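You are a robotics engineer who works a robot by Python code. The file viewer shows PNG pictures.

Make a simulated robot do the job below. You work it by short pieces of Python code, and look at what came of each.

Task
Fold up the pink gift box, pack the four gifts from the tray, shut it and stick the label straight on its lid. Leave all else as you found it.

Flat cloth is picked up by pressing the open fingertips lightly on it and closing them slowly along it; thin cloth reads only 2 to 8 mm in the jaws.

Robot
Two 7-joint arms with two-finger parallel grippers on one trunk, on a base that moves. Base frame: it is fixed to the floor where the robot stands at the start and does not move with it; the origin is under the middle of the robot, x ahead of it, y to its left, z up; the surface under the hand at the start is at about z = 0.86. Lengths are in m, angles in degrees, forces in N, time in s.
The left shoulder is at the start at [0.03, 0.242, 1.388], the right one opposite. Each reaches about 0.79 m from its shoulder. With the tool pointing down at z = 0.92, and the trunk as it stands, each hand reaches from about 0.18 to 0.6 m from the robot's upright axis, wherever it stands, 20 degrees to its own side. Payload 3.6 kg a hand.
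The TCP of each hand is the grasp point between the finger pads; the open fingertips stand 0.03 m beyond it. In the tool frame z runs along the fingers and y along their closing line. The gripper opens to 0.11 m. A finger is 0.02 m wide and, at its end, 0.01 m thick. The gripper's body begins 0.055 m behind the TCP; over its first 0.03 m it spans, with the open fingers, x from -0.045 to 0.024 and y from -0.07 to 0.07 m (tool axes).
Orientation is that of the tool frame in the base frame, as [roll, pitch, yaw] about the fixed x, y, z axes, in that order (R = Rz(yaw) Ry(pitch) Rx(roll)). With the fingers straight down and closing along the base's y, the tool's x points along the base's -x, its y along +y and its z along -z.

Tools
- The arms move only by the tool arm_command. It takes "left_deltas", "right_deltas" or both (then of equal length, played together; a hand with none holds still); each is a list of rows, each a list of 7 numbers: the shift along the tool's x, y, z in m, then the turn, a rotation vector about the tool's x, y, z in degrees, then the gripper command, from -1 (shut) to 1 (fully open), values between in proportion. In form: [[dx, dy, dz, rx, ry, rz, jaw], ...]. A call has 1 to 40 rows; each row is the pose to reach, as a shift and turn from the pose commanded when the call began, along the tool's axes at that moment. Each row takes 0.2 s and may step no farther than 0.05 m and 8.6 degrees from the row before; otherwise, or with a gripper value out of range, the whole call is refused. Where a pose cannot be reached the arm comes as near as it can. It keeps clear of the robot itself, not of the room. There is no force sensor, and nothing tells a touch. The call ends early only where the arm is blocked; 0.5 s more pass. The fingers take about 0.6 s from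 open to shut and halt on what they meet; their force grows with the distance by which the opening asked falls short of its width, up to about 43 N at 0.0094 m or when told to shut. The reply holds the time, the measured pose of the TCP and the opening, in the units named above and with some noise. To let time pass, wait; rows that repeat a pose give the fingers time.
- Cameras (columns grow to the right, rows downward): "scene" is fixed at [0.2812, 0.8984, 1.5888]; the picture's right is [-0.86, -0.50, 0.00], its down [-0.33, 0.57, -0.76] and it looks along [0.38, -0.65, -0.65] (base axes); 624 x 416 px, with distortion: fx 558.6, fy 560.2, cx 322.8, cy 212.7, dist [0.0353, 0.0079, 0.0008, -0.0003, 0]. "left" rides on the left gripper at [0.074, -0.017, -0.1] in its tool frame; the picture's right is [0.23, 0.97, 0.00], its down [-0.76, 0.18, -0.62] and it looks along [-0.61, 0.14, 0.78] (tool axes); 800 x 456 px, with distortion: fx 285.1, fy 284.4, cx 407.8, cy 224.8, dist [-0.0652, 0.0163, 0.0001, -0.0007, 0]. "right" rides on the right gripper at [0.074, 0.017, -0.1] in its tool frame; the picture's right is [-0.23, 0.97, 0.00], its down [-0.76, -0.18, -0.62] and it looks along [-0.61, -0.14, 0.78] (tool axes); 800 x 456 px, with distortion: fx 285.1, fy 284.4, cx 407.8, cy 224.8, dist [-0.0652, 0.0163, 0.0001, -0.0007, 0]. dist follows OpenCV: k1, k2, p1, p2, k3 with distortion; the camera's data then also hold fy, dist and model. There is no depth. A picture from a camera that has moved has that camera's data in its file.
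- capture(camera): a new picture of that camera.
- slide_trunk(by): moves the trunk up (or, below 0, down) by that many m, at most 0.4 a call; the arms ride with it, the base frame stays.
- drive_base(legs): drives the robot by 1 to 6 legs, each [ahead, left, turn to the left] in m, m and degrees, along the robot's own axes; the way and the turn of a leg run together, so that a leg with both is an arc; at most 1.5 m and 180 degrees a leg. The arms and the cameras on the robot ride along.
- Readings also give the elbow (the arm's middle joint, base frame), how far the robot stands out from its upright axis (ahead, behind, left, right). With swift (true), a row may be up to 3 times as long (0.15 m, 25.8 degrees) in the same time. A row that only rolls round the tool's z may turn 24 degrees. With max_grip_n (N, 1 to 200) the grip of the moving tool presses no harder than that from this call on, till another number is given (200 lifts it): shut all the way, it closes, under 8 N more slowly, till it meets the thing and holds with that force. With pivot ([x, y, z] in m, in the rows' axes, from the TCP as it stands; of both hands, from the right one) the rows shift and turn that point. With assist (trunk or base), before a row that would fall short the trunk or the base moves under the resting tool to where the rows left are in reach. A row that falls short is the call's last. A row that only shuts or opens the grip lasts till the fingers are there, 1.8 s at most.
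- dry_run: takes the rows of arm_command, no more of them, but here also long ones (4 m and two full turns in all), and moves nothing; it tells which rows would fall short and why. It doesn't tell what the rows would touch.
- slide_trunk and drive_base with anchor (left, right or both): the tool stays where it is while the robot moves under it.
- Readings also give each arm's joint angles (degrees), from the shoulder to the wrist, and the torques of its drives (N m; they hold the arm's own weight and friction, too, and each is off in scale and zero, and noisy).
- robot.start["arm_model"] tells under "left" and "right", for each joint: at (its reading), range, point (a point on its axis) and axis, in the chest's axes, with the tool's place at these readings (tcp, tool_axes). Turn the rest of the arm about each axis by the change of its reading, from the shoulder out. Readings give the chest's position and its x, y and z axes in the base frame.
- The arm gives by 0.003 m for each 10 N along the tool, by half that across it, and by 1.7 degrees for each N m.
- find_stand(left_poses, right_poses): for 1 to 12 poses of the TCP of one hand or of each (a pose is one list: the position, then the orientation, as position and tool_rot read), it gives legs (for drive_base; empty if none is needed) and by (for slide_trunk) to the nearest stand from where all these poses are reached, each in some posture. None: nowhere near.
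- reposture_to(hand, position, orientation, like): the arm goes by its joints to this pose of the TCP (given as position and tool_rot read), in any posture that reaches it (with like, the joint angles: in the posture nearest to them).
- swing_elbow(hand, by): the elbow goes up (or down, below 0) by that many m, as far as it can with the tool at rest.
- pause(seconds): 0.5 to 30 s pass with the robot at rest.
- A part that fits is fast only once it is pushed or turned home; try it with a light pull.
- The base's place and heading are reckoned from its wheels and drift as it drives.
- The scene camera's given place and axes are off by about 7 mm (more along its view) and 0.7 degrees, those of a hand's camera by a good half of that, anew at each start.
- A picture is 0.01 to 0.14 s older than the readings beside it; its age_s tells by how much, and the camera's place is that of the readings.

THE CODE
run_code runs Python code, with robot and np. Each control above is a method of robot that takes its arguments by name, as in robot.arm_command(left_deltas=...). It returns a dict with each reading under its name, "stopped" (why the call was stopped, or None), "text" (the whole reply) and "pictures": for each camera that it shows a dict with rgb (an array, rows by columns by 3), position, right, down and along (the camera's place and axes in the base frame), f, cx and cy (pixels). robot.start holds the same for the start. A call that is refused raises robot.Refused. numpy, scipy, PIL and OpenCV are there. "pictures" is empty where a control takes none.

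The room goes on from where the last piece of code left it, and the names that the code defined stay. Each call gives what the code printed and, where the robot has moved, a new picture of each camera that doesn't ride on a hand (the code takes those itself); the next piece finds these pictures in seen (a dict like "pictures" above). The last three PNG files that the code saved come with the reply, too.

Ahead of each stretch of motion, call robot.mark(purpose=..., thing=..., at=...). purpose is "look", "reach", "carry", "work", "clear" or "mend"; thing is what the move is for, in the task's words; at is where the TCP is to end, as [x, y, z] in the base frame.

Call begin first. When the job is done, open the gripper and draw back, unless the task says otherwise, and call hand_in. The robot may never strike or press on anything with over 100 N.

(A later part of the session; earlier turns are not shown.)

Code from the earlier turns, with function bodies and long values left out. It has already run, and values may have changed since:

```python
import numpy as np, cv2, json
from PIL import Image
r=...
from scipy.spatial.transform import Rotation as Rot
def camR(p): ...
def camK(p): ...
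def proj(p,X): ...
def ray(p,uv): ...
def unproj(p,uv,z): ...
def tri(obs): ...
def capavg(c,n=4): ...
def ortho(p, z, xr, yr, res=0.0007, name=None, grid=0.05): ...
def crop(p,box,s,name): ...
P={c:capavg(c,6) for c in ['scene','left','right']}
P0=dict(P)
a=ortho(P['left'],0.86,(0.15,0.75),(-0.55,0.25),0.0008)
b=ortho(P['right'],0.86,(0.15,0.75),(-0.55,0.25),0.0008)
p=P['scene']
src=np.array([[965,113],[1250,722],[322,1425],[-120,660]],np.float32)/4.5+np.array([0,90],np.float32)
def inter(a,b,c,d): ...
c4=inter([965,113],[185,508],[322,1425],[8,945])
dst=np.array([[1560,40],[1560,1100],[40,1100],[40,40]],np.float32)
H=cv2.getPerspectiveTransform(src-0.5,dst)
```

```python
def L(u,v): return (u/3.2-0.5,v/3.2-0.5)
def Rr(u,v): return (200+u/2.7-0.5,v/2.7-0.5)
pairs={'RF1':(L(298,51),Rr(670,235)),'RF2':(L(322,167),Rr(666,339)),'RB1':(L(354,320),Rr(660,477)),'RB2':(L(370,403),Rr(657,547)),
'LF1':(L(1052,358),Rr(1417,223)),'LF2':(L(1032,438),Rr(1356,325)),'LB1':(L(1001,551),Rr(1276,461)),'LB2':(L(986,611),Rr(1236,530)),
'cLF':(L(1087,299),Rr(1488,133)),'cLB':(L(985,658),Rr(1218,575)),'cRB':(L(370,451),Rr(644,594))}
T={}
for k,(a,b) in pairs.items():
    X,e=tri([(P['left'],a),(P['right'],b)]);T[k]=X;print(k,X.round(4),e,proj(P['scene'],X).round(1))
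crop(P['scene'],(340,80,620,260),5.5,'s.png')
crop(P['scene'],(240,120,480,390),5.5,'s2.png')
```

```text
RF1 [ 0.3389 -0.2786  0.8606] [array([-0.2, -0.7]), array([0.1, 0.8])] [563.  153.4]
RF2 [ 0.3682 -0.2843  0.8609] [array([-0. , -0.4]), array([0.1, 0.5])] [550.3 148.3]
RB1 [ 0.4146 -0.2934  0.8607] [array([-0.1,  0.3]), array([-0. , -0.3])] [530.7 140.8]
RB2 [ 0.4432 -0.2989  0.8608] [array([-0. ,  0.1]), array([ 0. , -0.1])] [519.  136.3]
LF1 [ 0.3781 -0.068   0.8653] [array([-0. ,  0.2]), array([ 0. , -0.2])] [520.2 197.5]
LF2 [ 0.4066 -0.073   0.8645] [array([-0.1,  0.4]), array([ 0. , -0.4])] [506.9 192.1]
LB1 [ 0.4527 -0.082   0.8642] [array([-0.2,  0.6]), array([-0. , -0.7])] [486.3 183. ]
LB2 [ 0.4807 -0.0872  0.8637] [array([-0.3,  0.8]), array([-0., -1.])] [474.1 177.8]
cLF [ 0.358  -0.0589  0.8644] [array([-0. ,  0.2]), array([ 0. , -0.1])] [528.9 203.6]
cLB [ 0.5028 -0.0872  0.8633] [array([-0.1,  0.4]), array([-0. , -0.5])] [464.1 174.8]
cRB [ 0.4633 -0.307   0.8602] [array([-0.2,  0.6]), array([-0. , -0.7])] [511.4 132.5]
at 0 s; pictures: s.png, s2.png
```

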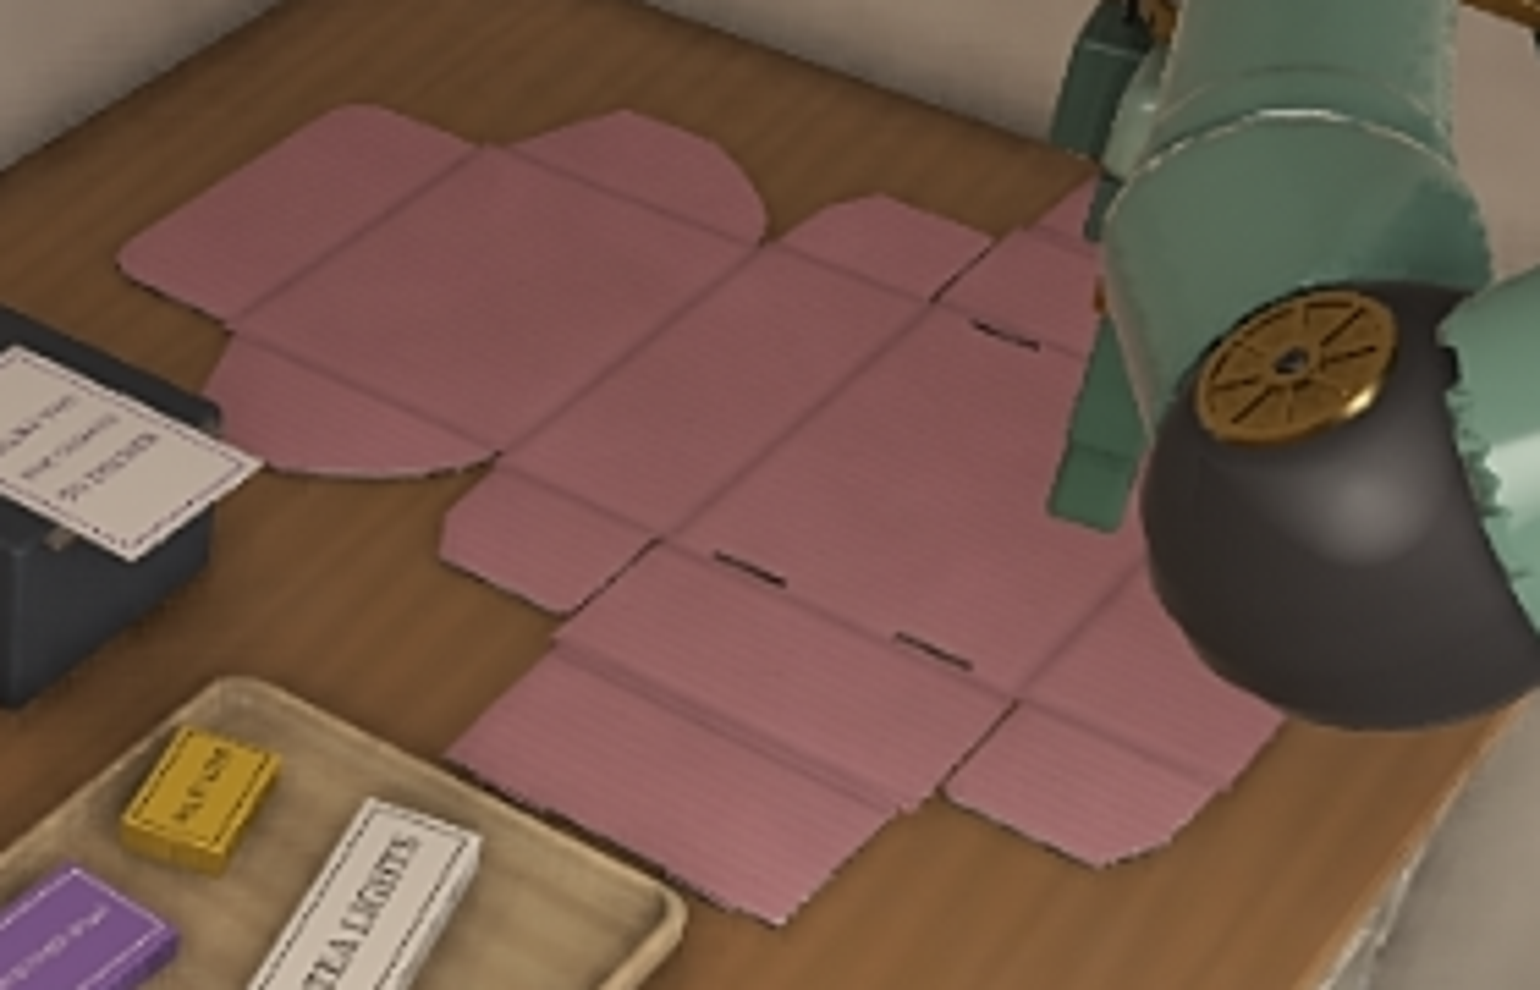

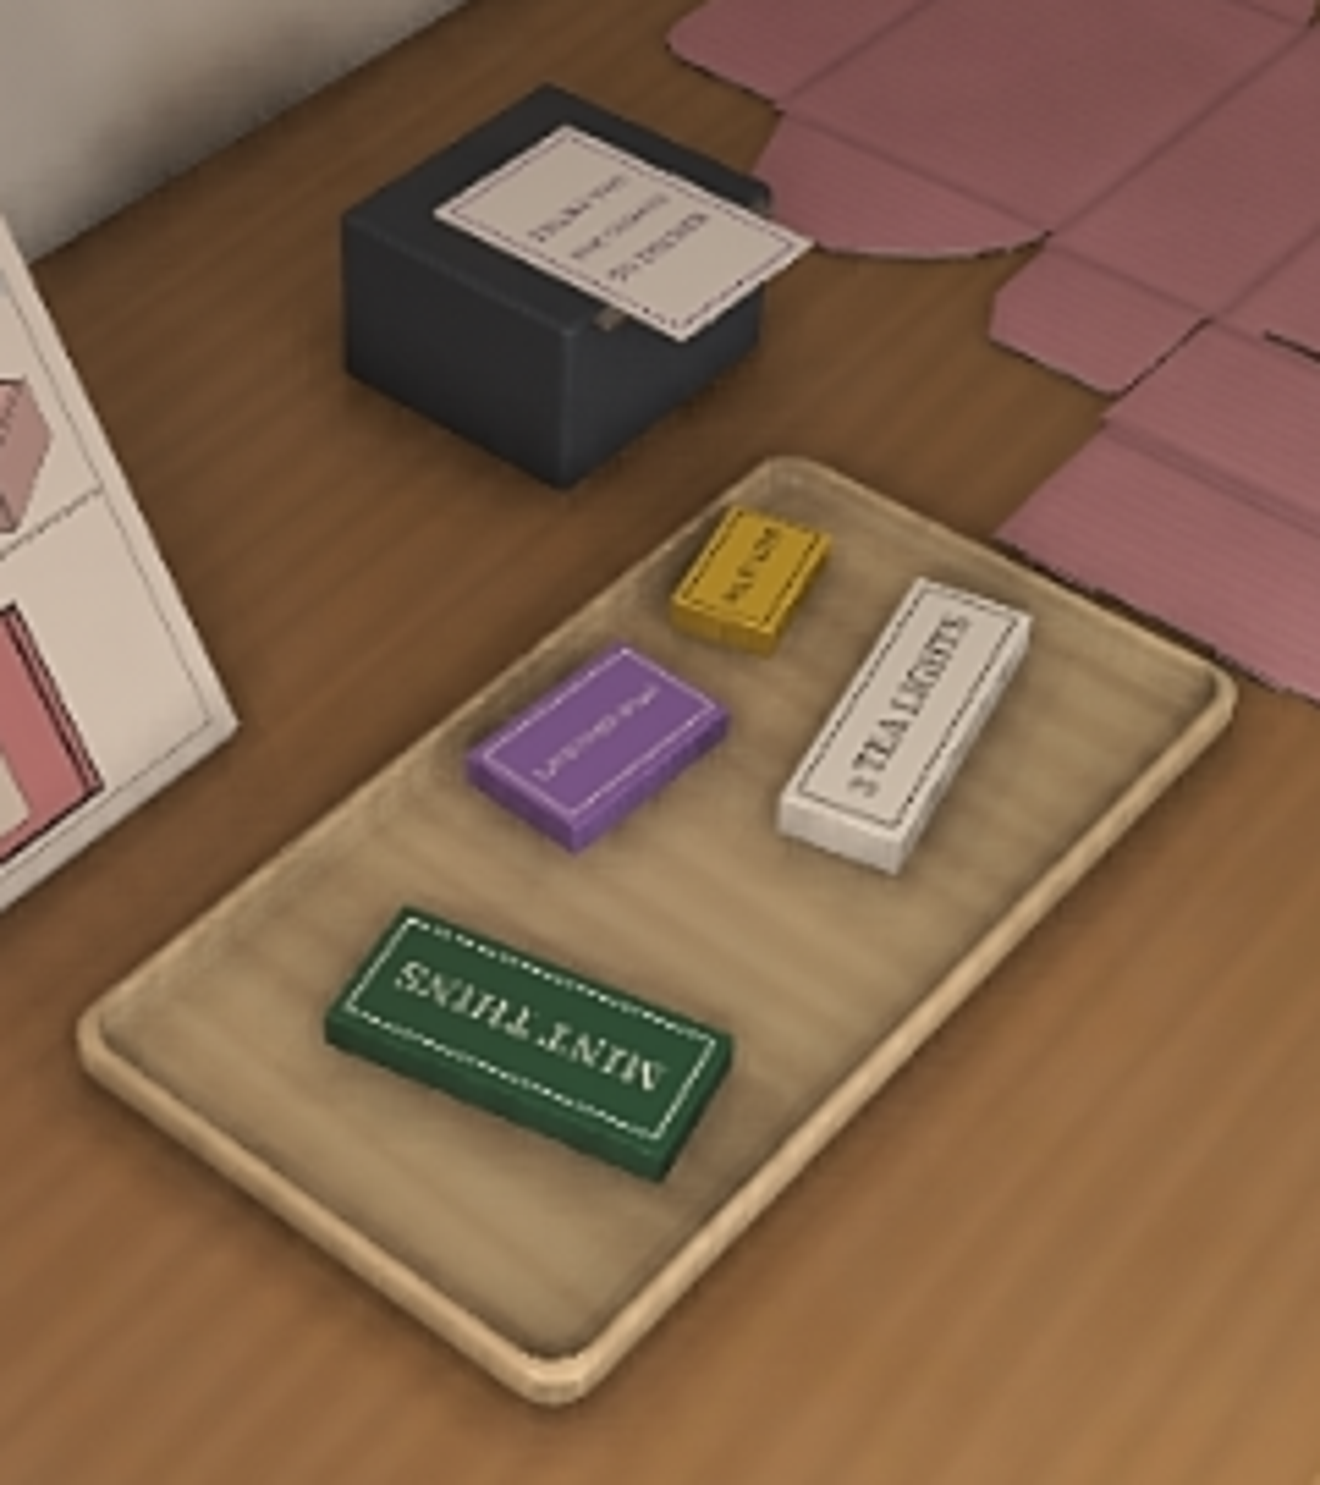

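```python
from scipy.optimize import least_squares
def S(u,v): return (340+u/5.5-0.5,80+v/5.5-0.5)
obs={k:{'left':a,'right':b} for k,(a,b) in pairs.items()}
for k,v in {'RB2':S(973,323),'RB1':S(1040,347),'LB2':S(714,553),'LB1':S(786,584),'LF2':S(895,635),'LF1':S(972,667),'cLF':S(1018,702),'cLB':S(659,540),'cRB':S(933,301)}.items(): obs[k]['scene']=v
flat=list(obs.keys())
obs.update({
'LinF':{'scene':S(782,920),'left':L(1521,515)},'LinB':{'scene':S(445,752),'left':L(1364,767)},
'LoutF':{'scene':S(915,808),'left':L(1321,404)},'LoutB':{'scene':S(553,636),'left':L(1180,719),'right':Rr(1420,568)},
'eLF2':{'scene':S(1100,862),'left':L(1358,204)},'eLF3':{'scene':S(1168,843),'left':L(1298,115)},'FtopL':{'scene':S(1228,787),'left':L(1164,33)},
'eRB1':{'scene':S(995,238),'left':L(150,391),'right':Rr(470,606)},'eRB2':{'scene':S(885,194),'left':L(197,522),'right':Rr(482,708)},'eRB3':{'scene':S(830,203),'left':L(280,575),'right':Rr(545,727)},
'RoutB':{'scene':S(1022,228),'left':L(83,355),'right':Rr(428,601)},
'dR1':{'scene':S(625,110),'left':L(299,762)},'dR2':{'scene':S(712,143),'left':L(274,687)},'lidRB':{'scene':S(765,243),'left':L(428,630),'right':Rr(657,735)},
})
def corr(p,e):
    q=dict(p); R=camR(p); R2=Rot.from_rotvec(e[3:]).as_matrix()@R
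    q['right'],q['down'],q['along']=R2; q['position']=p['position']+e[:3]@R
    return q
keys=list(obs); cams=['scene','left','right']
X0=np.array([tri([(P0[c],uv) for c,uv in obs[k].items()])[0] for k in keys])
def res(v):
    E=v[:18].reshape(3,6); z0=v[18]; X=v[19:].reshape(-1,3); r=[]
    Q={c:corr(P0[c],E[i]) for i,c in enumerate(cams)}
    for k,x in zip(keys,X):
        for c,uv in obs[k].items(): r+=list((proj(Q[c],x)-uv)/0.4)
        if k in flat: r.append((x[2]-z0)/0.0003)
    r+=list(E[0,:3]/0.005)+list(E[0,3:]/0.008)
    for i in(1,2): r+=list(E[i,:3]/0.0025)+list(E[i,3:]/0.0045)
    return np.array(r)
s=least_squares(res,np.r_[np.zeros(18),0.862,X0.ravel()],loss='soft_l1')
E=s.x[:18].reshape(3,6);print(E[:,:3].round(4),np.degrees(E[:,3:]).round(2),s.x[18],np.sqrt(np.mean(s.fun**2)))
ECAM={c:E[i] for i,c in enumerate(cams)}
XB=dict(zip(keys,s.x[19:].reshape(-1,3)))
ctr=np.mean([XB[k] for k in ['RF1','RF2','RB1','RB2','LF1','LF2','LB1','LB2']],0)
dv=np.mean([XB['L'+k]-XB['R'+k] for k in['F1','F2','B1','B2']],0)
du=XB['LB2']-XB['LF1']+XB['RB2']-XB['RF1']
th=np.arctan2(-dv[0],dv[1]);print(ctr,np.degrees(th),np.degrees(np.arctan2(du[1],du[0])))
Rb=Rot.from_euler('z',th).as_matrix()
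for k in keys: print(k,((XB[k]-ctr)@Rb*1000).round(1))
```

```text
[[ 0.0016  0.0055  0.0028]
 [ 0.0016  0.0034 -0.0037]
 [-0.0013 -0.0006  0.0027]] [[-0.39 -0.17  0.21]
 [-0.01 -0.06 -0.27]
 [ 0.13 -0.06 -0.02]] 0.8604079888520717 0.605838932777449
[ 0.41223011 -0.18364953  0.86047328] -10.881250383014896 -10.855638160391464
RF1 [-5.350e+01 -1.085e+02 -1.000e-01]
RF2 [ -23.6 -108.6   -0. ]
RB1 [  23.8 -108.7   -0. ]
RB2 [  53.2 -108.7   -0. ]
LF1 [-53.1 108.5   0.2]
LF2 [-23.6 108.9  -0. ]
LB1 [ 23.9 108.5   0. ]
LB2 [ 5.290e+01  1.087e+02 -1.000e-01]
cLF [-74.9 113.5  -0.3]
cLB [ 74.7 113.   -0.2]
cRB [ 7.420e+01 -1.127e+02 -1.000e-01]
LinF [-67.3 277.3   2.3]
LinB [ 65.5 279.    1.4]
LoutF [-74.3 194.8   1.3]
LoutB [7.340e+01 1.954e+02 1.000e-01]
eLF2 [-134.2  179.8    2.4]
eLF3 [-147.9  154.5    1.9]
FtopL [-151.2  113.7    2.7]
eRB1 [  78.7 -179.8   -0.9]
eRB2 [ 133.5 -180.8   -0.3]
eRB3 [ 145.5 -154.4    1.8]
RoutB [ 7.360e+01 -1.953e+02 -1.000e-01]
dR1 [ 265.1 -176.1   -1.7]
dR2 [ 218.4 -176.4   -2.7]
lidRB [ 153.5 -104.6    0.3]
at 0 s; pictures: none, as the robot has not moved
```

```python
BOX={'c':np.array([ctr[0],ctr[1],0.8605]),'th':th}
def RB(): return Rot.from_euler('z',BOX['th']).as_matrix()
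def W(u,v=None,w=None):
    x=np.asarray(u,float) if v is None else np.array([u,v,w],float)
    return BOX['c']+(x/1000)@RB().T
def Bx(X): return (np.asarray(X)-BOX['c'])@RB()*1000
def fix(p,c): return corr(p,ECAM[c])
def orthoB(p,w,ur,vr,res=0.5,name=None,grid=20):
    us=np.arange(ur[1],ur[0],-res); vs=np.arange(vr[1],vr[0],-res)
    V,U=np.meshgrid(vs,us)
    uv=proj(p,W(np.stack([U,V,np.full_like(U,w)],-1))).astype(np.float32)
    im=cv2.remap(p['rgb'],uv[...,0],uv[...,1],cv2.INTER_CUBIC)
    if grid:
        ov=im.copy()
        for g in np.arange(np.ceil(ur[0]/grid)*grid,ur[1],grid):
            r=int(round((ur[1]-g)/res)); cv2.line(ov,(0,r),(im.shape[1],r),(0,255,255),1)
        for g in np.arange(np.ceil(vr[0]/grid)*grid,vr[1],grid):
            c=int(round((vr[1]-g)/res)); cv2.line(ov,(c,0),(c,im.shape[0]),(0,255,255),1)
        im=(0.85*im+0.15*ov).astype(np.uint8)
        for g in np.arange(np.ceil(ur[0]/grid)*grid,ur[1],grid):
            r=int(round((ur[1]-g)/res)); cv2.putText(im,f'{g:.0f}',(2,r+4),0,0.4,(255,255,0),1)
        for g in np.arange(np.ceil(vr[0]/grid)*grid,vr[1],grid):
            c=int(round((vr[1]-g)/res)); cv2.putText(im,f'{g:.0f}',(c-12,12),0,0.38,(255,255,0),1)
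    if name: Image.fromarray(im).save(name)
    return im
Q0={c:fix(P0[c],c) for c in cams}
orthoB(Q0['scene'],0,(-220,460),(-360,360),0.5,'a.png')
orthoB(Q0['left'],0,(-220,300),(-360,360),0.5,'b.png')
orthoB(Q0['right'],0,(-150,200),(-320,220),0.35,'c.png');
```

```text
at 0 s; pictures: a.png, b.png, c.png
```

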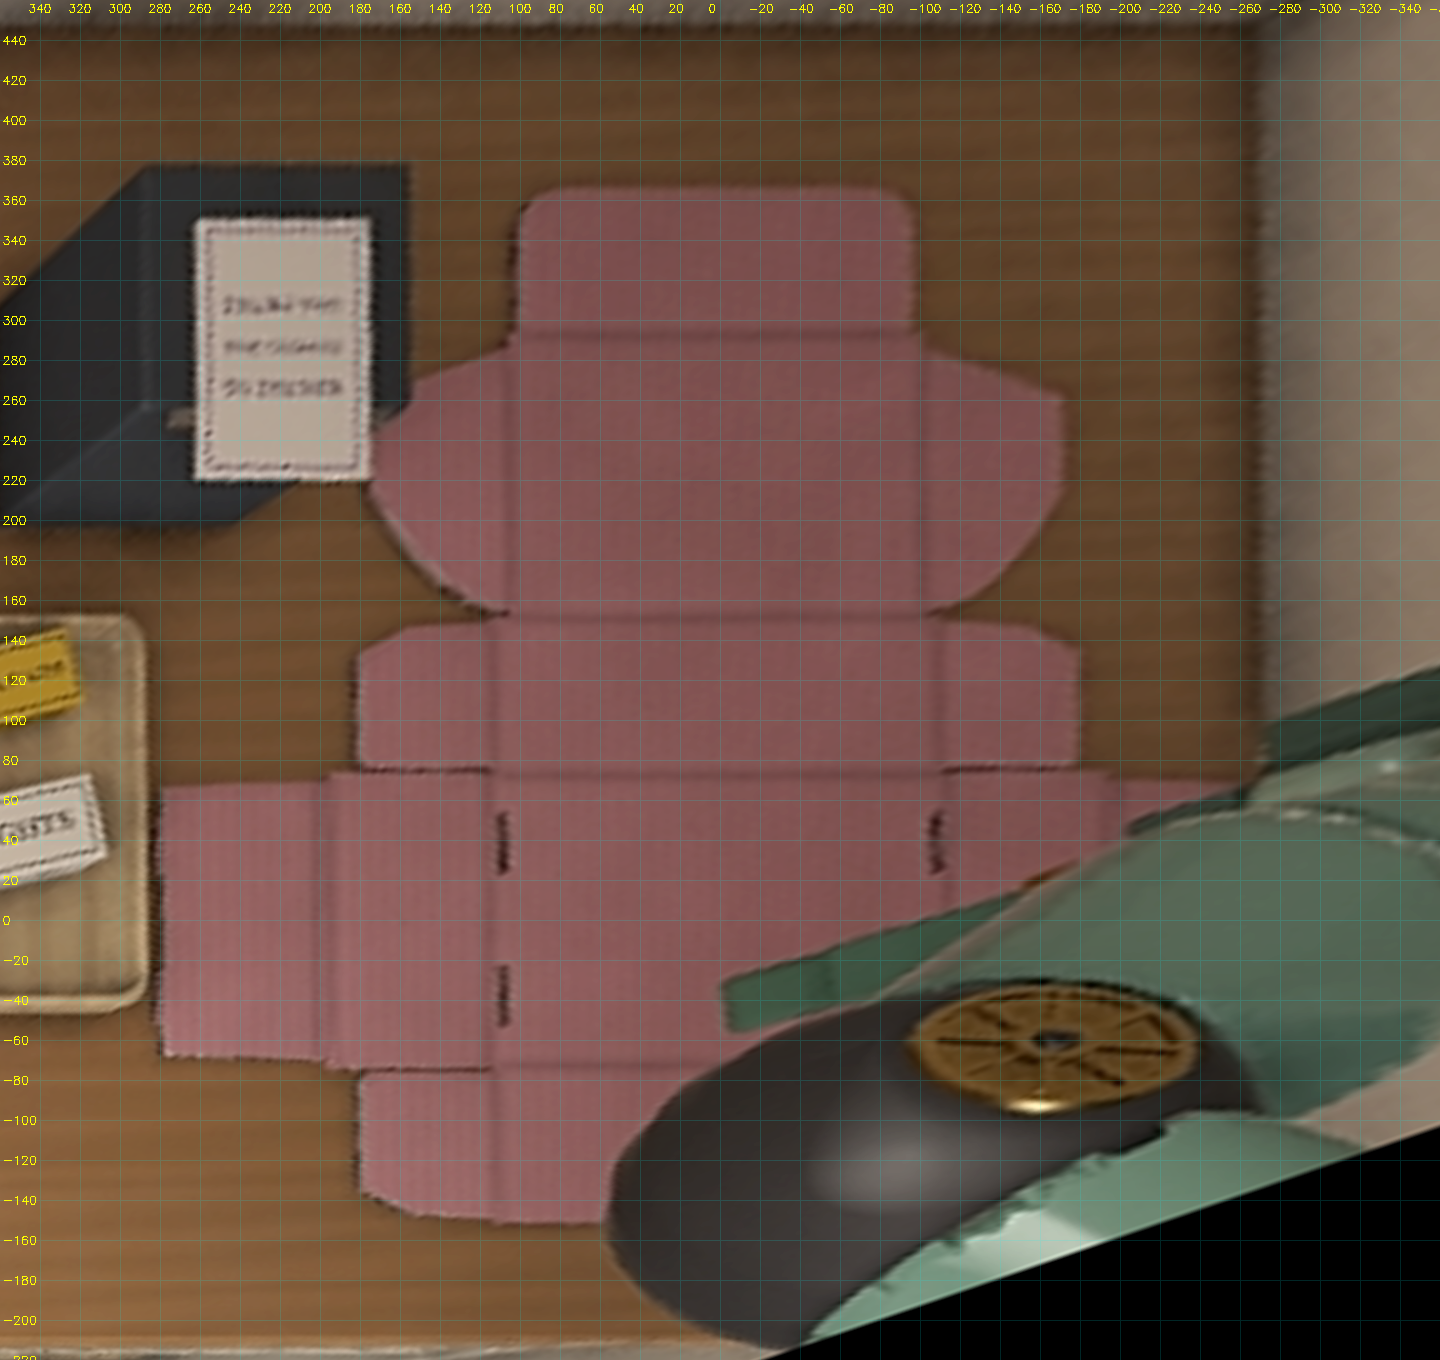

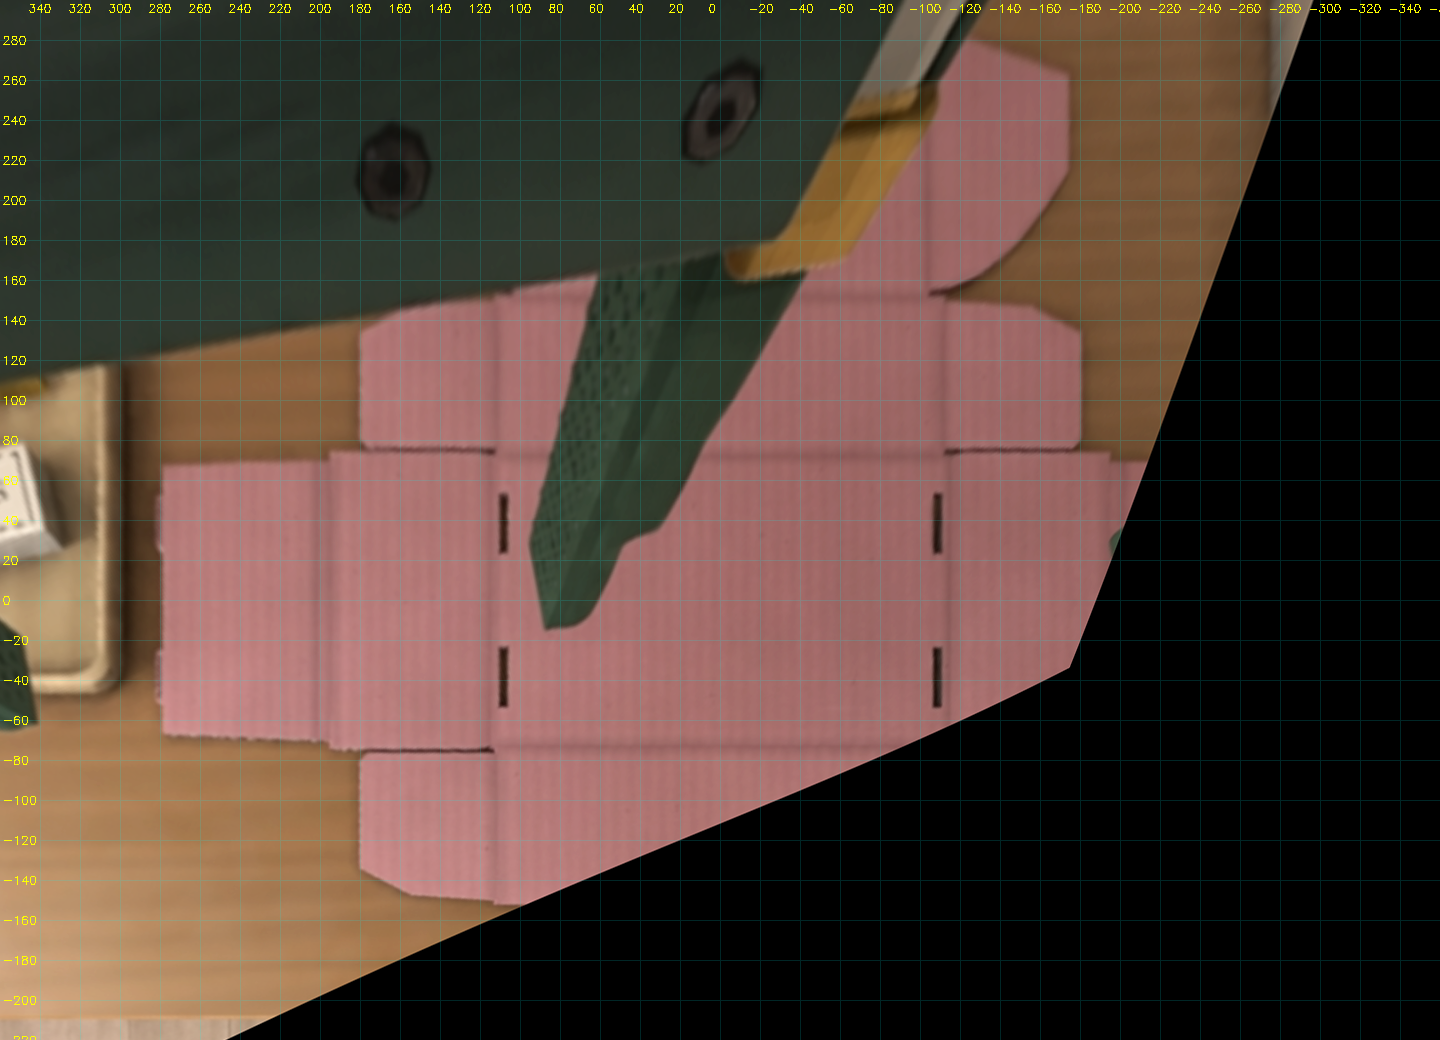

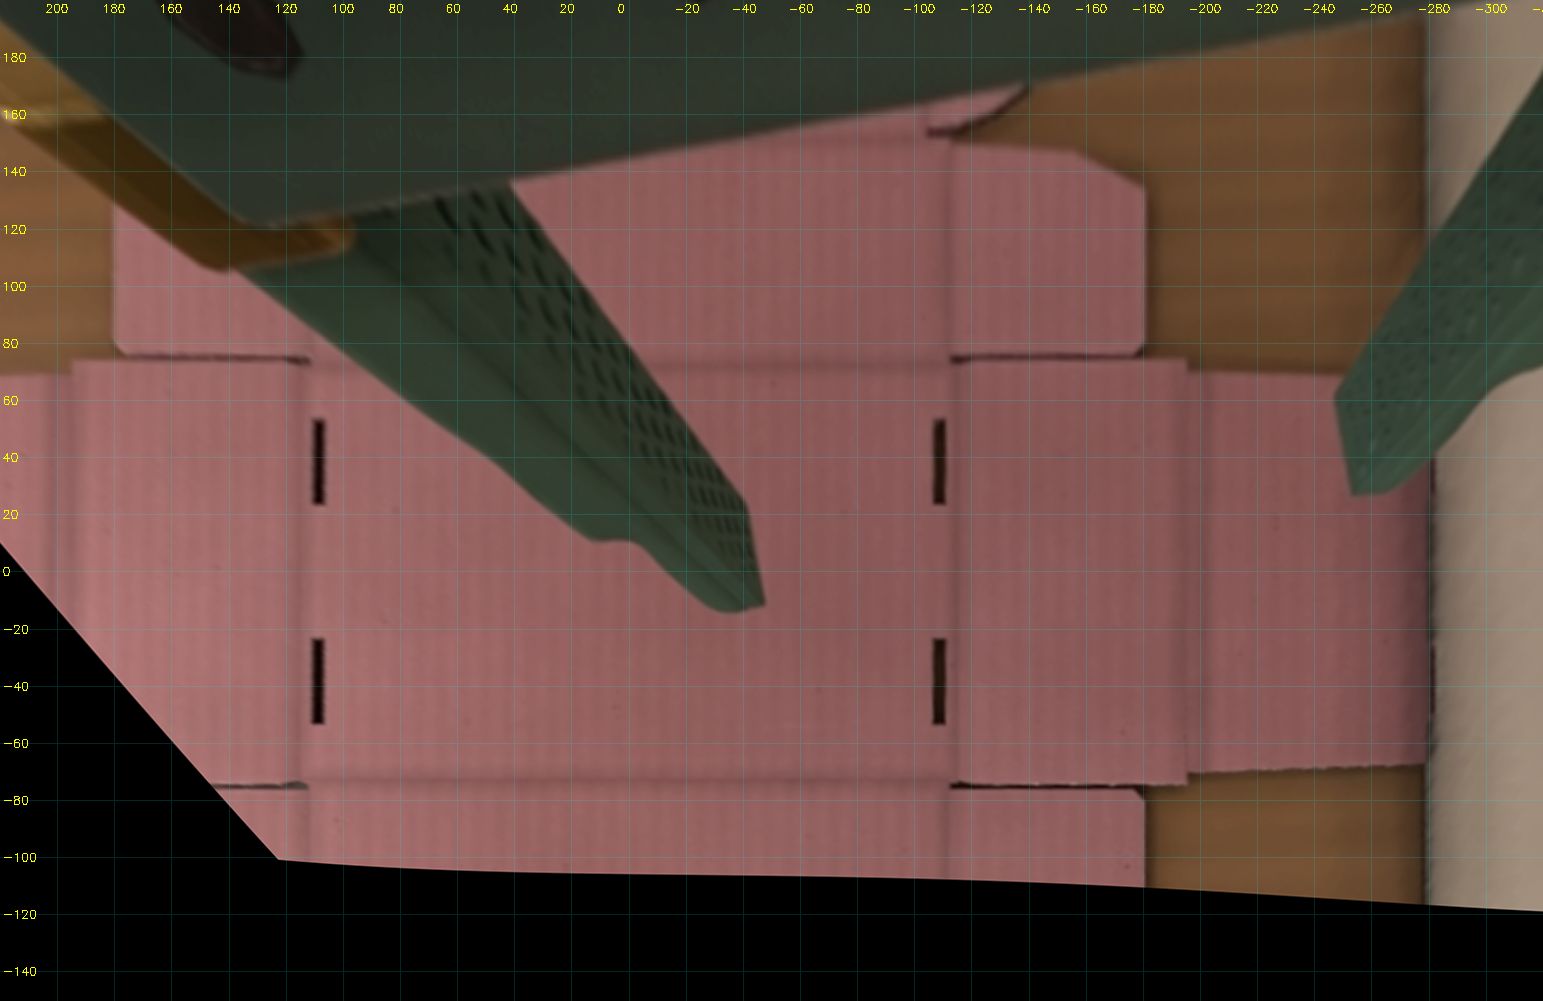

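```python
AM=robot.start['arm_model']
last=robot.capture(camera='scene')
def Rof(rpy): return Rot.from_euler('xyz',rpy,degrees=True).as_matrix()
def pose(h,r=None):
    r=r or last
    return np.array(r[h+'_position']),Rof(r[h+'_tool_rot'])
def fk(h,q,chest=None):
    m=AM[h]; R=np.eye(3); t=np.zeros(3); pts=[];axs=[]
    for i in range(7):
        a=np.array(m['axis'][i]);a=a/np.linalg.norm(a);p=np.array(m['point'][i])
        pts.append(R@p+t);axs.append(R@a)
        Ri=Rot.from_rotvec(a*np.radians(q[i]-m['at'][i])).as_matrix()
        t=R@(p-Ri@p)+t;R=R@Ri
    cp,cR=chest or (np.array(last['chest position']),np.array(last['chest axes']).T)
    return cp+cR@(R@np.array(m['tcp'])+t), cR@R@np.array(m['tool_axes']).T, cp+np.array(pts)@cR.T, np.array(axs)@cR.T
for h in['left','right']:
    p_,R_,pts,axs=fk(h,last[h+'_joint angles']);print(p_,pose(h)[0],pts.round(3),last[h+'_elbow'])
# finger geometry in tool frame
def totool(p,h,uv,x):
    t,R=pose(h);d=ray(p,uv)@R;o=(p['position']-t)@R
    return ((o+d*((x-o[0])/d[:,0])[:,None])*1000).round(1)
crop(P0['left'],(130,110,330,260),7,'a.png');crop(P0['left'],(480,160,660,320),7,'b.png');crop(P0['right'],(490,110,710,290),6,'c.png')
for h,sg in(('left',1),('right',1)):
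    t,R=pose(h)
    for y in(-0.055,0.055):
        for x in(0.01,-0.01):
            print(h,x,y,proj(Q0[h],t+R@np.array([x,y,0.03])).round(1),proj(P0[h],t+R@np.array([x,y,0.03])).round(1))
r=robot.dry_run(left_deltas=[[-0.2,0,0.1,0,0,0,1],[-0.3,0,0.15,0,0,0,1]]);print(r)
```

```text
Traceback (most recent call last):
  File "code7", line 18, in <module>
    p_,R_,pts,axs=fk(h,last[h+'_joint angles']);print(p_,pose(h)[0],pts.round(3),last[h+'_elbow'])
                       ~~~~^^^^^^^^^^^^^^^^^^^
KeyError: 'left_joint angles'
at 0 s; pictures: none, as the robot has not moved
```

```python
print(last.keys(), last['text'])
last=robot.start
for h in['left','right']:
    p_,R_,pts,axs=fk(h,last[h+'_joint angles']);print(p_,pose(h)[0],pts.round(3),last[h+'_elbow'])
def totool(p,h,uv,x):
    t,R=pose(h);d=ray(p,uv)@R;o=(p['position']-t)@R
    return ((o+d*((x-o[0])/d[:,0])[:,None])*1000).round(1)
crop(P0['left'],(130,110,330,260),7,'a.png');crop(P0['left'],(480,160,660,320),7,'b.png');crop(P0['right'],(490,110,710,290),6,'c.png')
for h,sg in(('left',1),('right',1)):
    t,R=pose(h)
    for y in(-0.055,0.055):
        for x in(0.01,-0.01):
            print(h,x,y,proj(Q0[h],t+R@np.array([x,y,0.03])).round(1),proj(P0[h],t+R@np.array([x,y,0.03])).round(1))
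r=robot.dry_run(left_deltas=[[-0.2,0,0.1,0,0,0,1],[-0.3,0,0.15,0,0,0,1]]);print(r)
```

```text
dict_keys(['stopped', 'text', 'taken', 'pictures']) taken
[0.34917977 0.00824144 1.05928204] [0.3479 0.0075 1.0586] [[0.031 0.174 1.388]
 [0.031 0.242 1.388]
 [0.101 0.262 1.329]
 [0.275 0.282 1.195]
 [0.314 0.195 1.201]
 [0.349 0.008 1.249]
 [0.349 0.008 1.194]] [0.2746, 0.2794, 1.1953]
[ 0.3555207  -0.31499405  0.99573807] [ 0.3551 -0.3148  0.9949] [[ 0.031 -0.173  1.388]
 [ 0.031 -0.241  1.388]
 [ 0.044 -0.231  1.296]
 [ 0.103 -0.218  1.084]
 [ 0.193 -0.249  1.099]
 [ 0.355 -0.315  1.186]
 [ 0.355 -0.315  1.131]] [0.1018, -0.2179, 1.0836]
left 0.01 -0.055 [300.1 137.2] [301.1 141.2]
left -0.01 -0.055 [300.  172.3] [300.8 176.9]
left 0.01 0.055 [506.2 180.5] [512.2 186.1]
left -0.01 0.055 [491.8 209.4] [496.8 215.3]
right 0.01 -0.055 [301.8 187.5] [301.6 187.7]
right -0.01 -0.055 [317.6 217.1] [317.1 216.9]
right 0.01 0.055 [518.  141.8] [513.4 142.9]
right -0.01 0.055 [517.9 178.2] [513.8 178.6]
{'stopped': None, 'text': 'left hand would fall short: row 1, 2 (row 1: the arm is stretched; short by 0.016 m and 0.0 degrees; the last pose is in reach with the trunk moved by -0.4 m; with assist the robot looks for a place from which the rows are in reach)', 'left hand would fall short': 'row 1, 2 (row 1: the arm is stretched; short by 0.016 m and 0.0 degrees; the last pose is in reach with the trunk moved by -0.4 m; with assist the robot looks for a place from which the rows are in reach)', 'pictures': {}}
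at 0 s; pictures: scene, a.png, b.png, c.png
```

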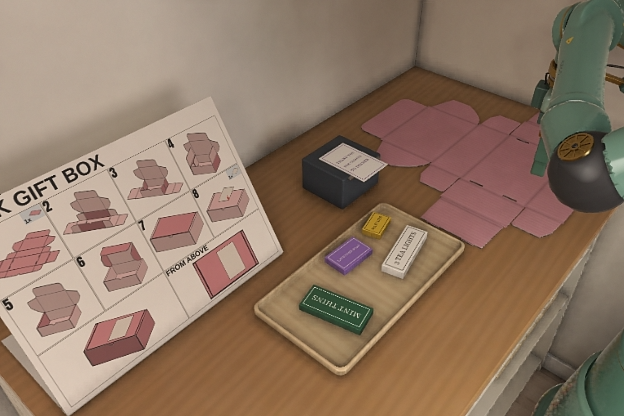

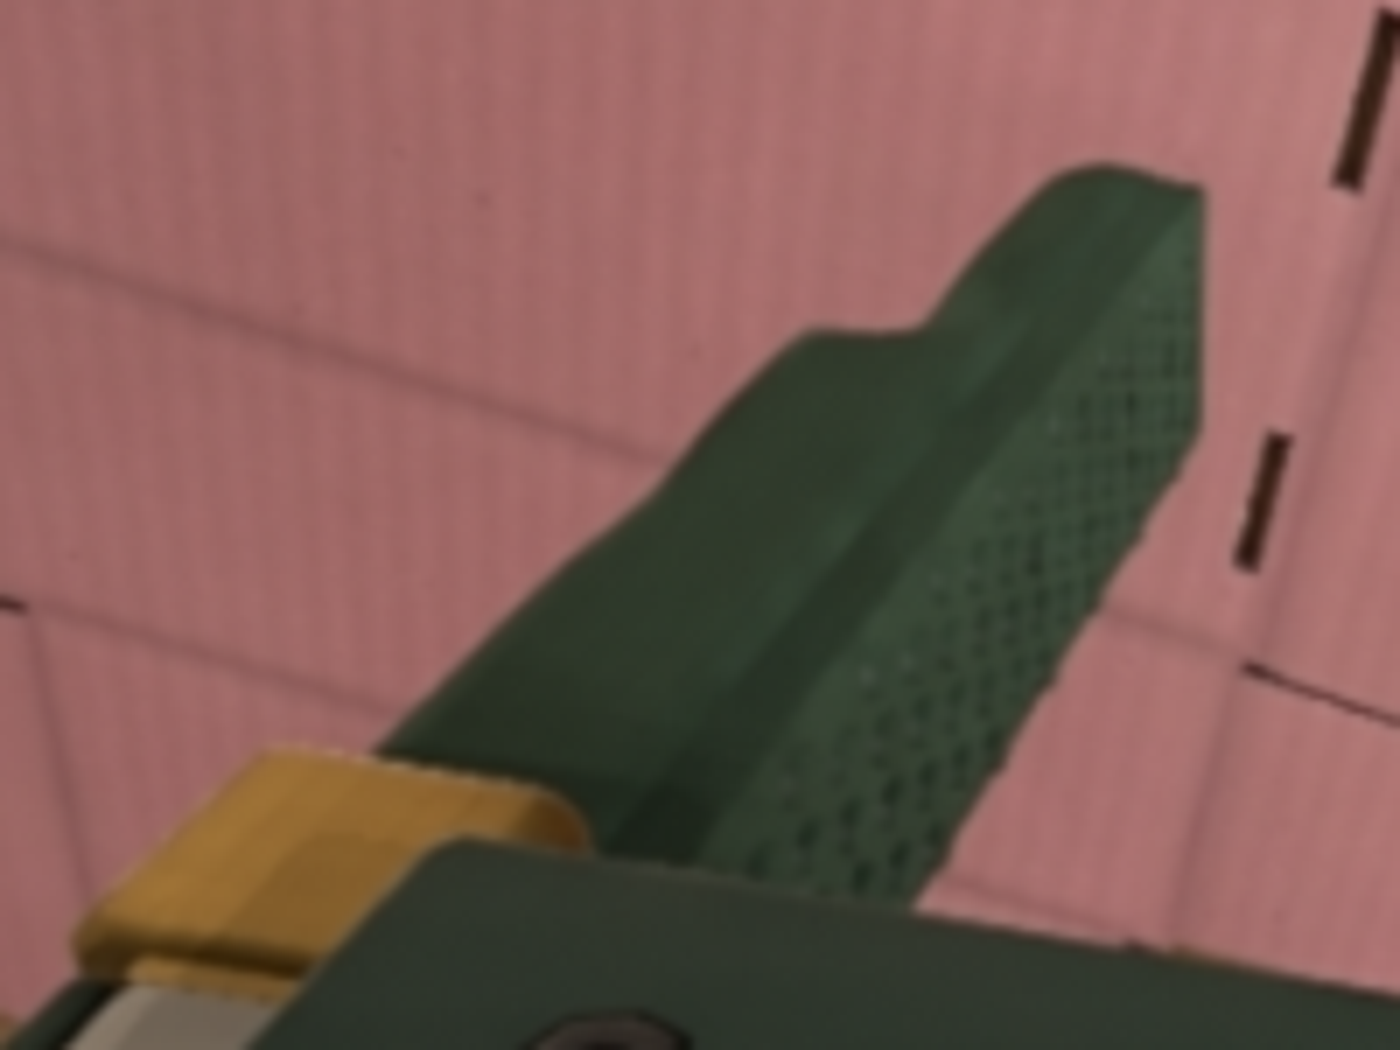

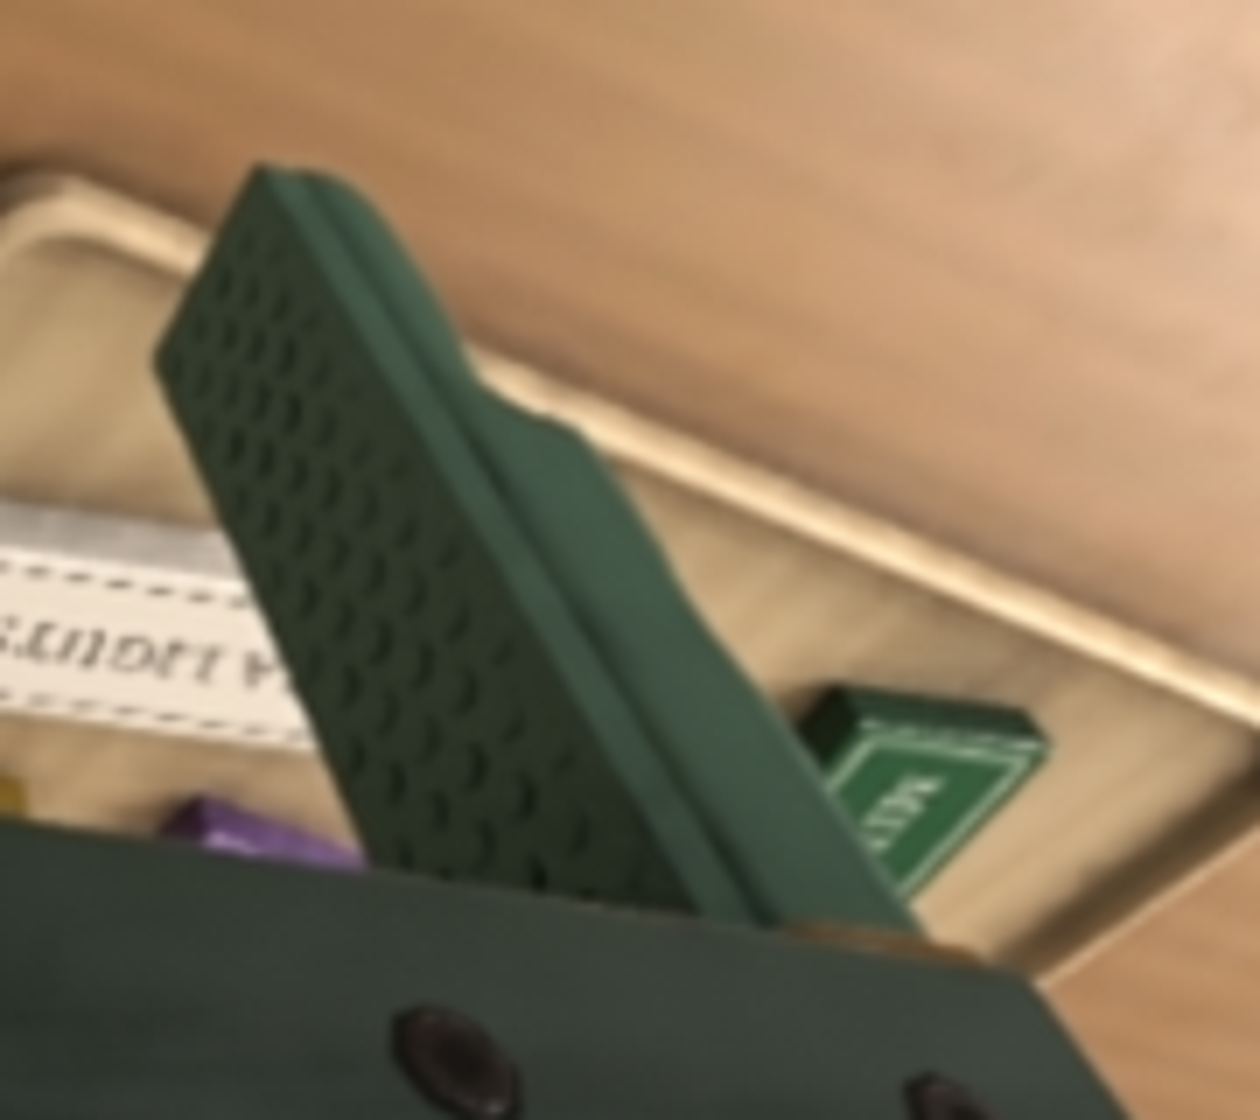

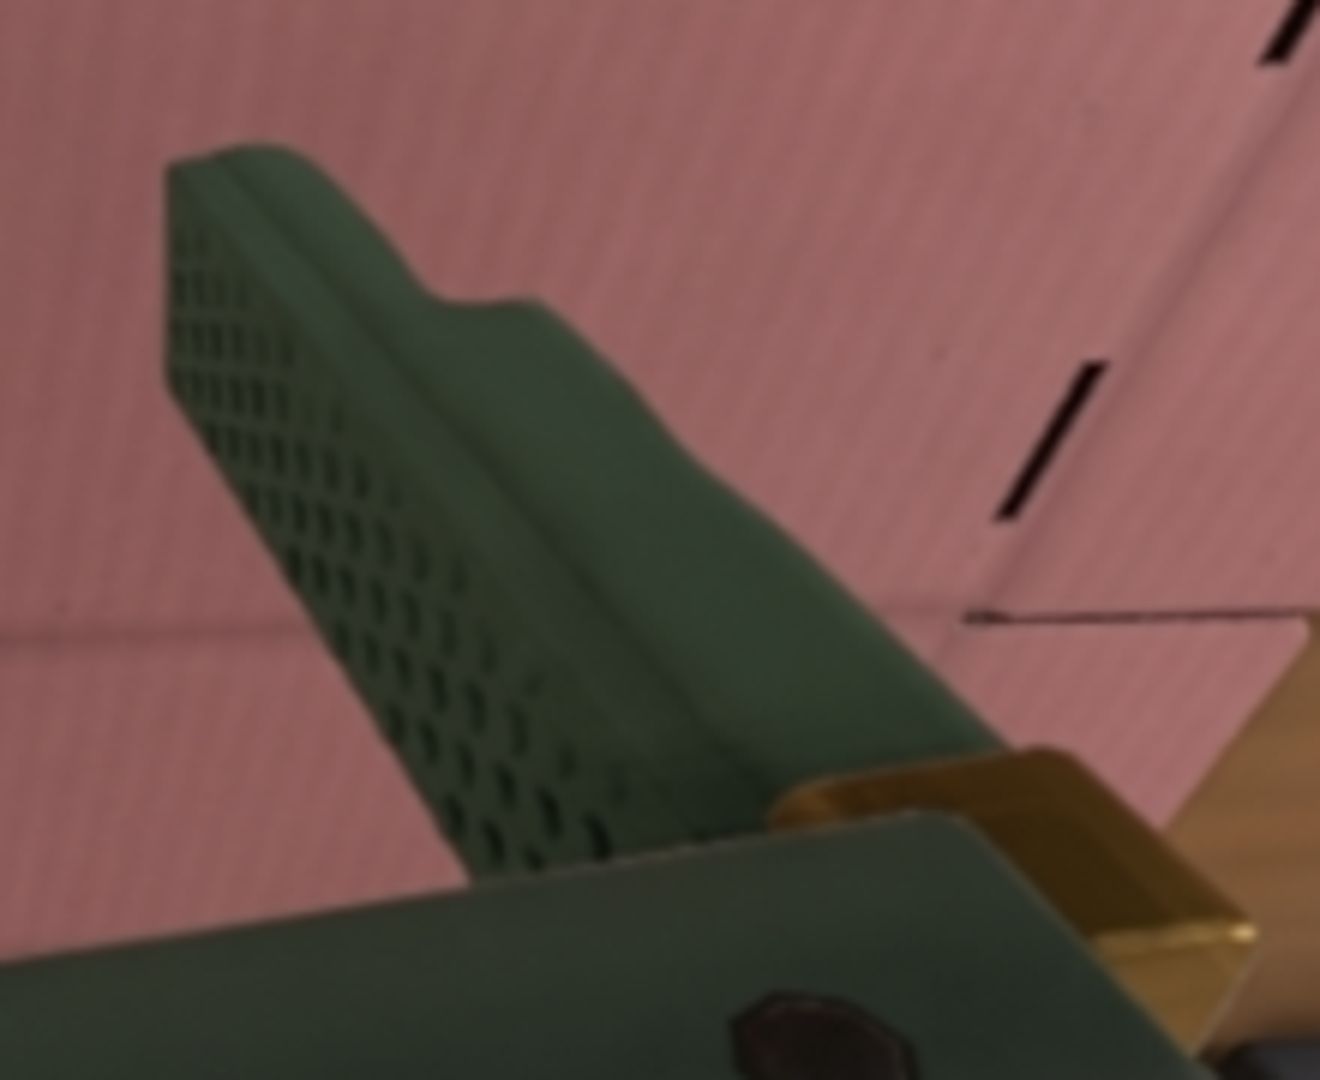

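```python
crop(P0['right'],(230,160,350,280),9,'a.png')
MOUNT={}
for h in['left','right']:
    t,R=pose(h,robot.start);p=P0[h]
    MOUNT[h]=dict(p,position=(p['position']-t)@R,right=p['right']@R,down=p['down']@R,along=p['along']@R);del MOUNT[h]['rgb']
    print(h,{k:np.round(MOUNT[h][k],4) for k in['position','right','down','along']})
FING={'left':[((1,-1),(301.4,136.2)),((-1,-1),(300.9,170.9)),((1,1),(516.6,182.6)),((-1,1),(501.2,210.6))],
      'right':[((1,1),(517.2,137.0)),((-1,1),(517.2,172.8)),((1,-1),(290.2,184.7)),((-1,-1),(306.2,213.9))]}
def res(v):
    E=v[:18].reshape(3,6); z0=v[18]; fg=v[19:22]; X=v[22:].reshape(-1,3); r=[]
    Q={c:corr(P0[c],E[i]) for i,c in enumerate(cams)}
    for k,x in zip(keys,X):
        for c,uv in obs[k].items(): r+=list((proj(Q[c],x)-uv)/0.4)
        if k in flat: r.append((x[2]-z0)/0.0003)
        else: r.append((x[2]-z0)/0.001)
    for i,h in((1,'left'),(2,'right')):
        m=corr(MOUNT[h],E[i])
        for (sx,sy),uv in FING[h]: r+=list((proj(m,np.array([sx*fg[0],sy*fg[1],fg[2]]))-uv)/0.5)
    r+=list((fg-[0.01,0.055,0.03])/[0.001,0.0005,0.001])
    r+=list(E[0,:3]/[0.005,0.005,0.01])+list(E[0,3:]/0.008)
    for i in(1,2): r+=list(E[i,:3]/[0.003,0.003,0.006])+list(E[i,3:]/0.005)
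    return np.array(r)
s=least_squares(res,np.r_[np.zeros(18),0.862,0.01,0.055,0.03,X0.ravel()],loss='soft_l1')
E=s.x[:18].reshape(3,6);print(E[:,:3].round(4),np.degrees(E[:,3:]).round(2),s.x[18:22],np.sqrt(np.mean(s.fun**2)))
print(s.fun[-37:].round(1))
XB=dict(zip(keys,s.x[22:].reshape(-1,3)))
ctr=np.mean([XB[k] for k in ['RF1','RF2','RB1','RB2','LF1','LF2','LB1','LB2']],0)
dv=np.mean([XB['L'+k]-XB['R'+k] for k in['F1','F2','B1','B2']],0)
th=np.arctan2(-dv[0],dv[1]);print(ctr,np.degrees(th))
Rb=Rot.from_euler('z',th).as_matrix()
for k in keys: print(k,((XB[k]-ctr)@Rb*1000).round(1))
```

```text
left {'position': array([ 0.0729, -0.0168, -0.101 ]), 'right': array([0.2272, 0.9739, 0.001 ]), 'down': array([-0.7624,  0.1785, -0.622 ]), 'along': array([-0.6059,  0.1405,  0.783 ])}
right {'position': array([ 0.0733,  0.0178, -0.0998]), 'right': array([-2.274e-01,  9.738e-01, -1.000e-04]), 'down': array([-0.7613, -0.1777, -0.6234]), 'along': array([-0.6072, -0.1417,  0.7819])}
[[ 0.0066  0.0077  0.0193]
 [-0.0019  0.0017  0.0029]
 [ 0.0017  0.0004  0.0097]] [[-0.52 -0.04  0.24]
 [ 0.16 -0.2  -0.04]
 [ 0.14 -0.22  0.16]] [0.8591746  0.00933657 0.05512254 0.02977731] 0.6516111297840791
[-0.3  0.1  0.1 -0.3 -0.4 -0.   0.6 -0.1  0.1 -0.2 -0.2  0.7  0.  -0.1
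  0.3  0.  -0.7  0.2 -0.2  1.3  1.5  1.9 -1.1 -0.1  0.5 -0.6  0.6  0.5
  0.6 -0.7 -0.1  0.6  0.1  1.6  0.5 -0.8  0.5]
[ 0.41551769 -0.18308159  0.85920486] -10.655640967265866
RF1 [-5.260e+01 -1.068e+02 -1.000e-01]
RF2 [ -23.2 -107.     0. ]
RB1 [  23.4 -107.1    0. ]
RB2 [  52.4 -107.1    0. ]
LF1 [-5.230e+01  1.068e+02  1.000e-01]
LF2 [-23.3 107.2  -0. ]
LB1 [ 23.5 106.8   0. ]
LB2 [ 5.210e+01  1.071e+02 -1.000e-01]
cLF [-73.7 111.8  -0.4]
cLB [ 73.7 111.3  -0.2]
cRB [ 7.31e+01 -1.11e+02 -1.00e-01]
LinF [-66.  273.6   0.7]
LinB [ 65.3 275.3   0.4]
LoutF [-73. 192.  -0.]
LoutB [ 72.5 192.7  -0.2]
eLF2 [-132.2  177.1    0.5]
eLF3 [-145.7  152.1    0.2]
FtopL [-149.   111.6    0.5]
eRB1 [  77.3 -176.9   -0.5]
eRB2 [ 131.5 -178.     0. ]
eRB3 [ 143.6 -152.2    1.7]
RoutB [ 7.240e+01 -1.923e+02  1.000e-01]
dR1 [ 2.603e+02 -1.725e+02 -2.000e-01]
dR2 [ 213.5 -172.    -0.5]
lidRB [ 151.4 -103.1    0.3]
at 0 s; pictures: a.png
```

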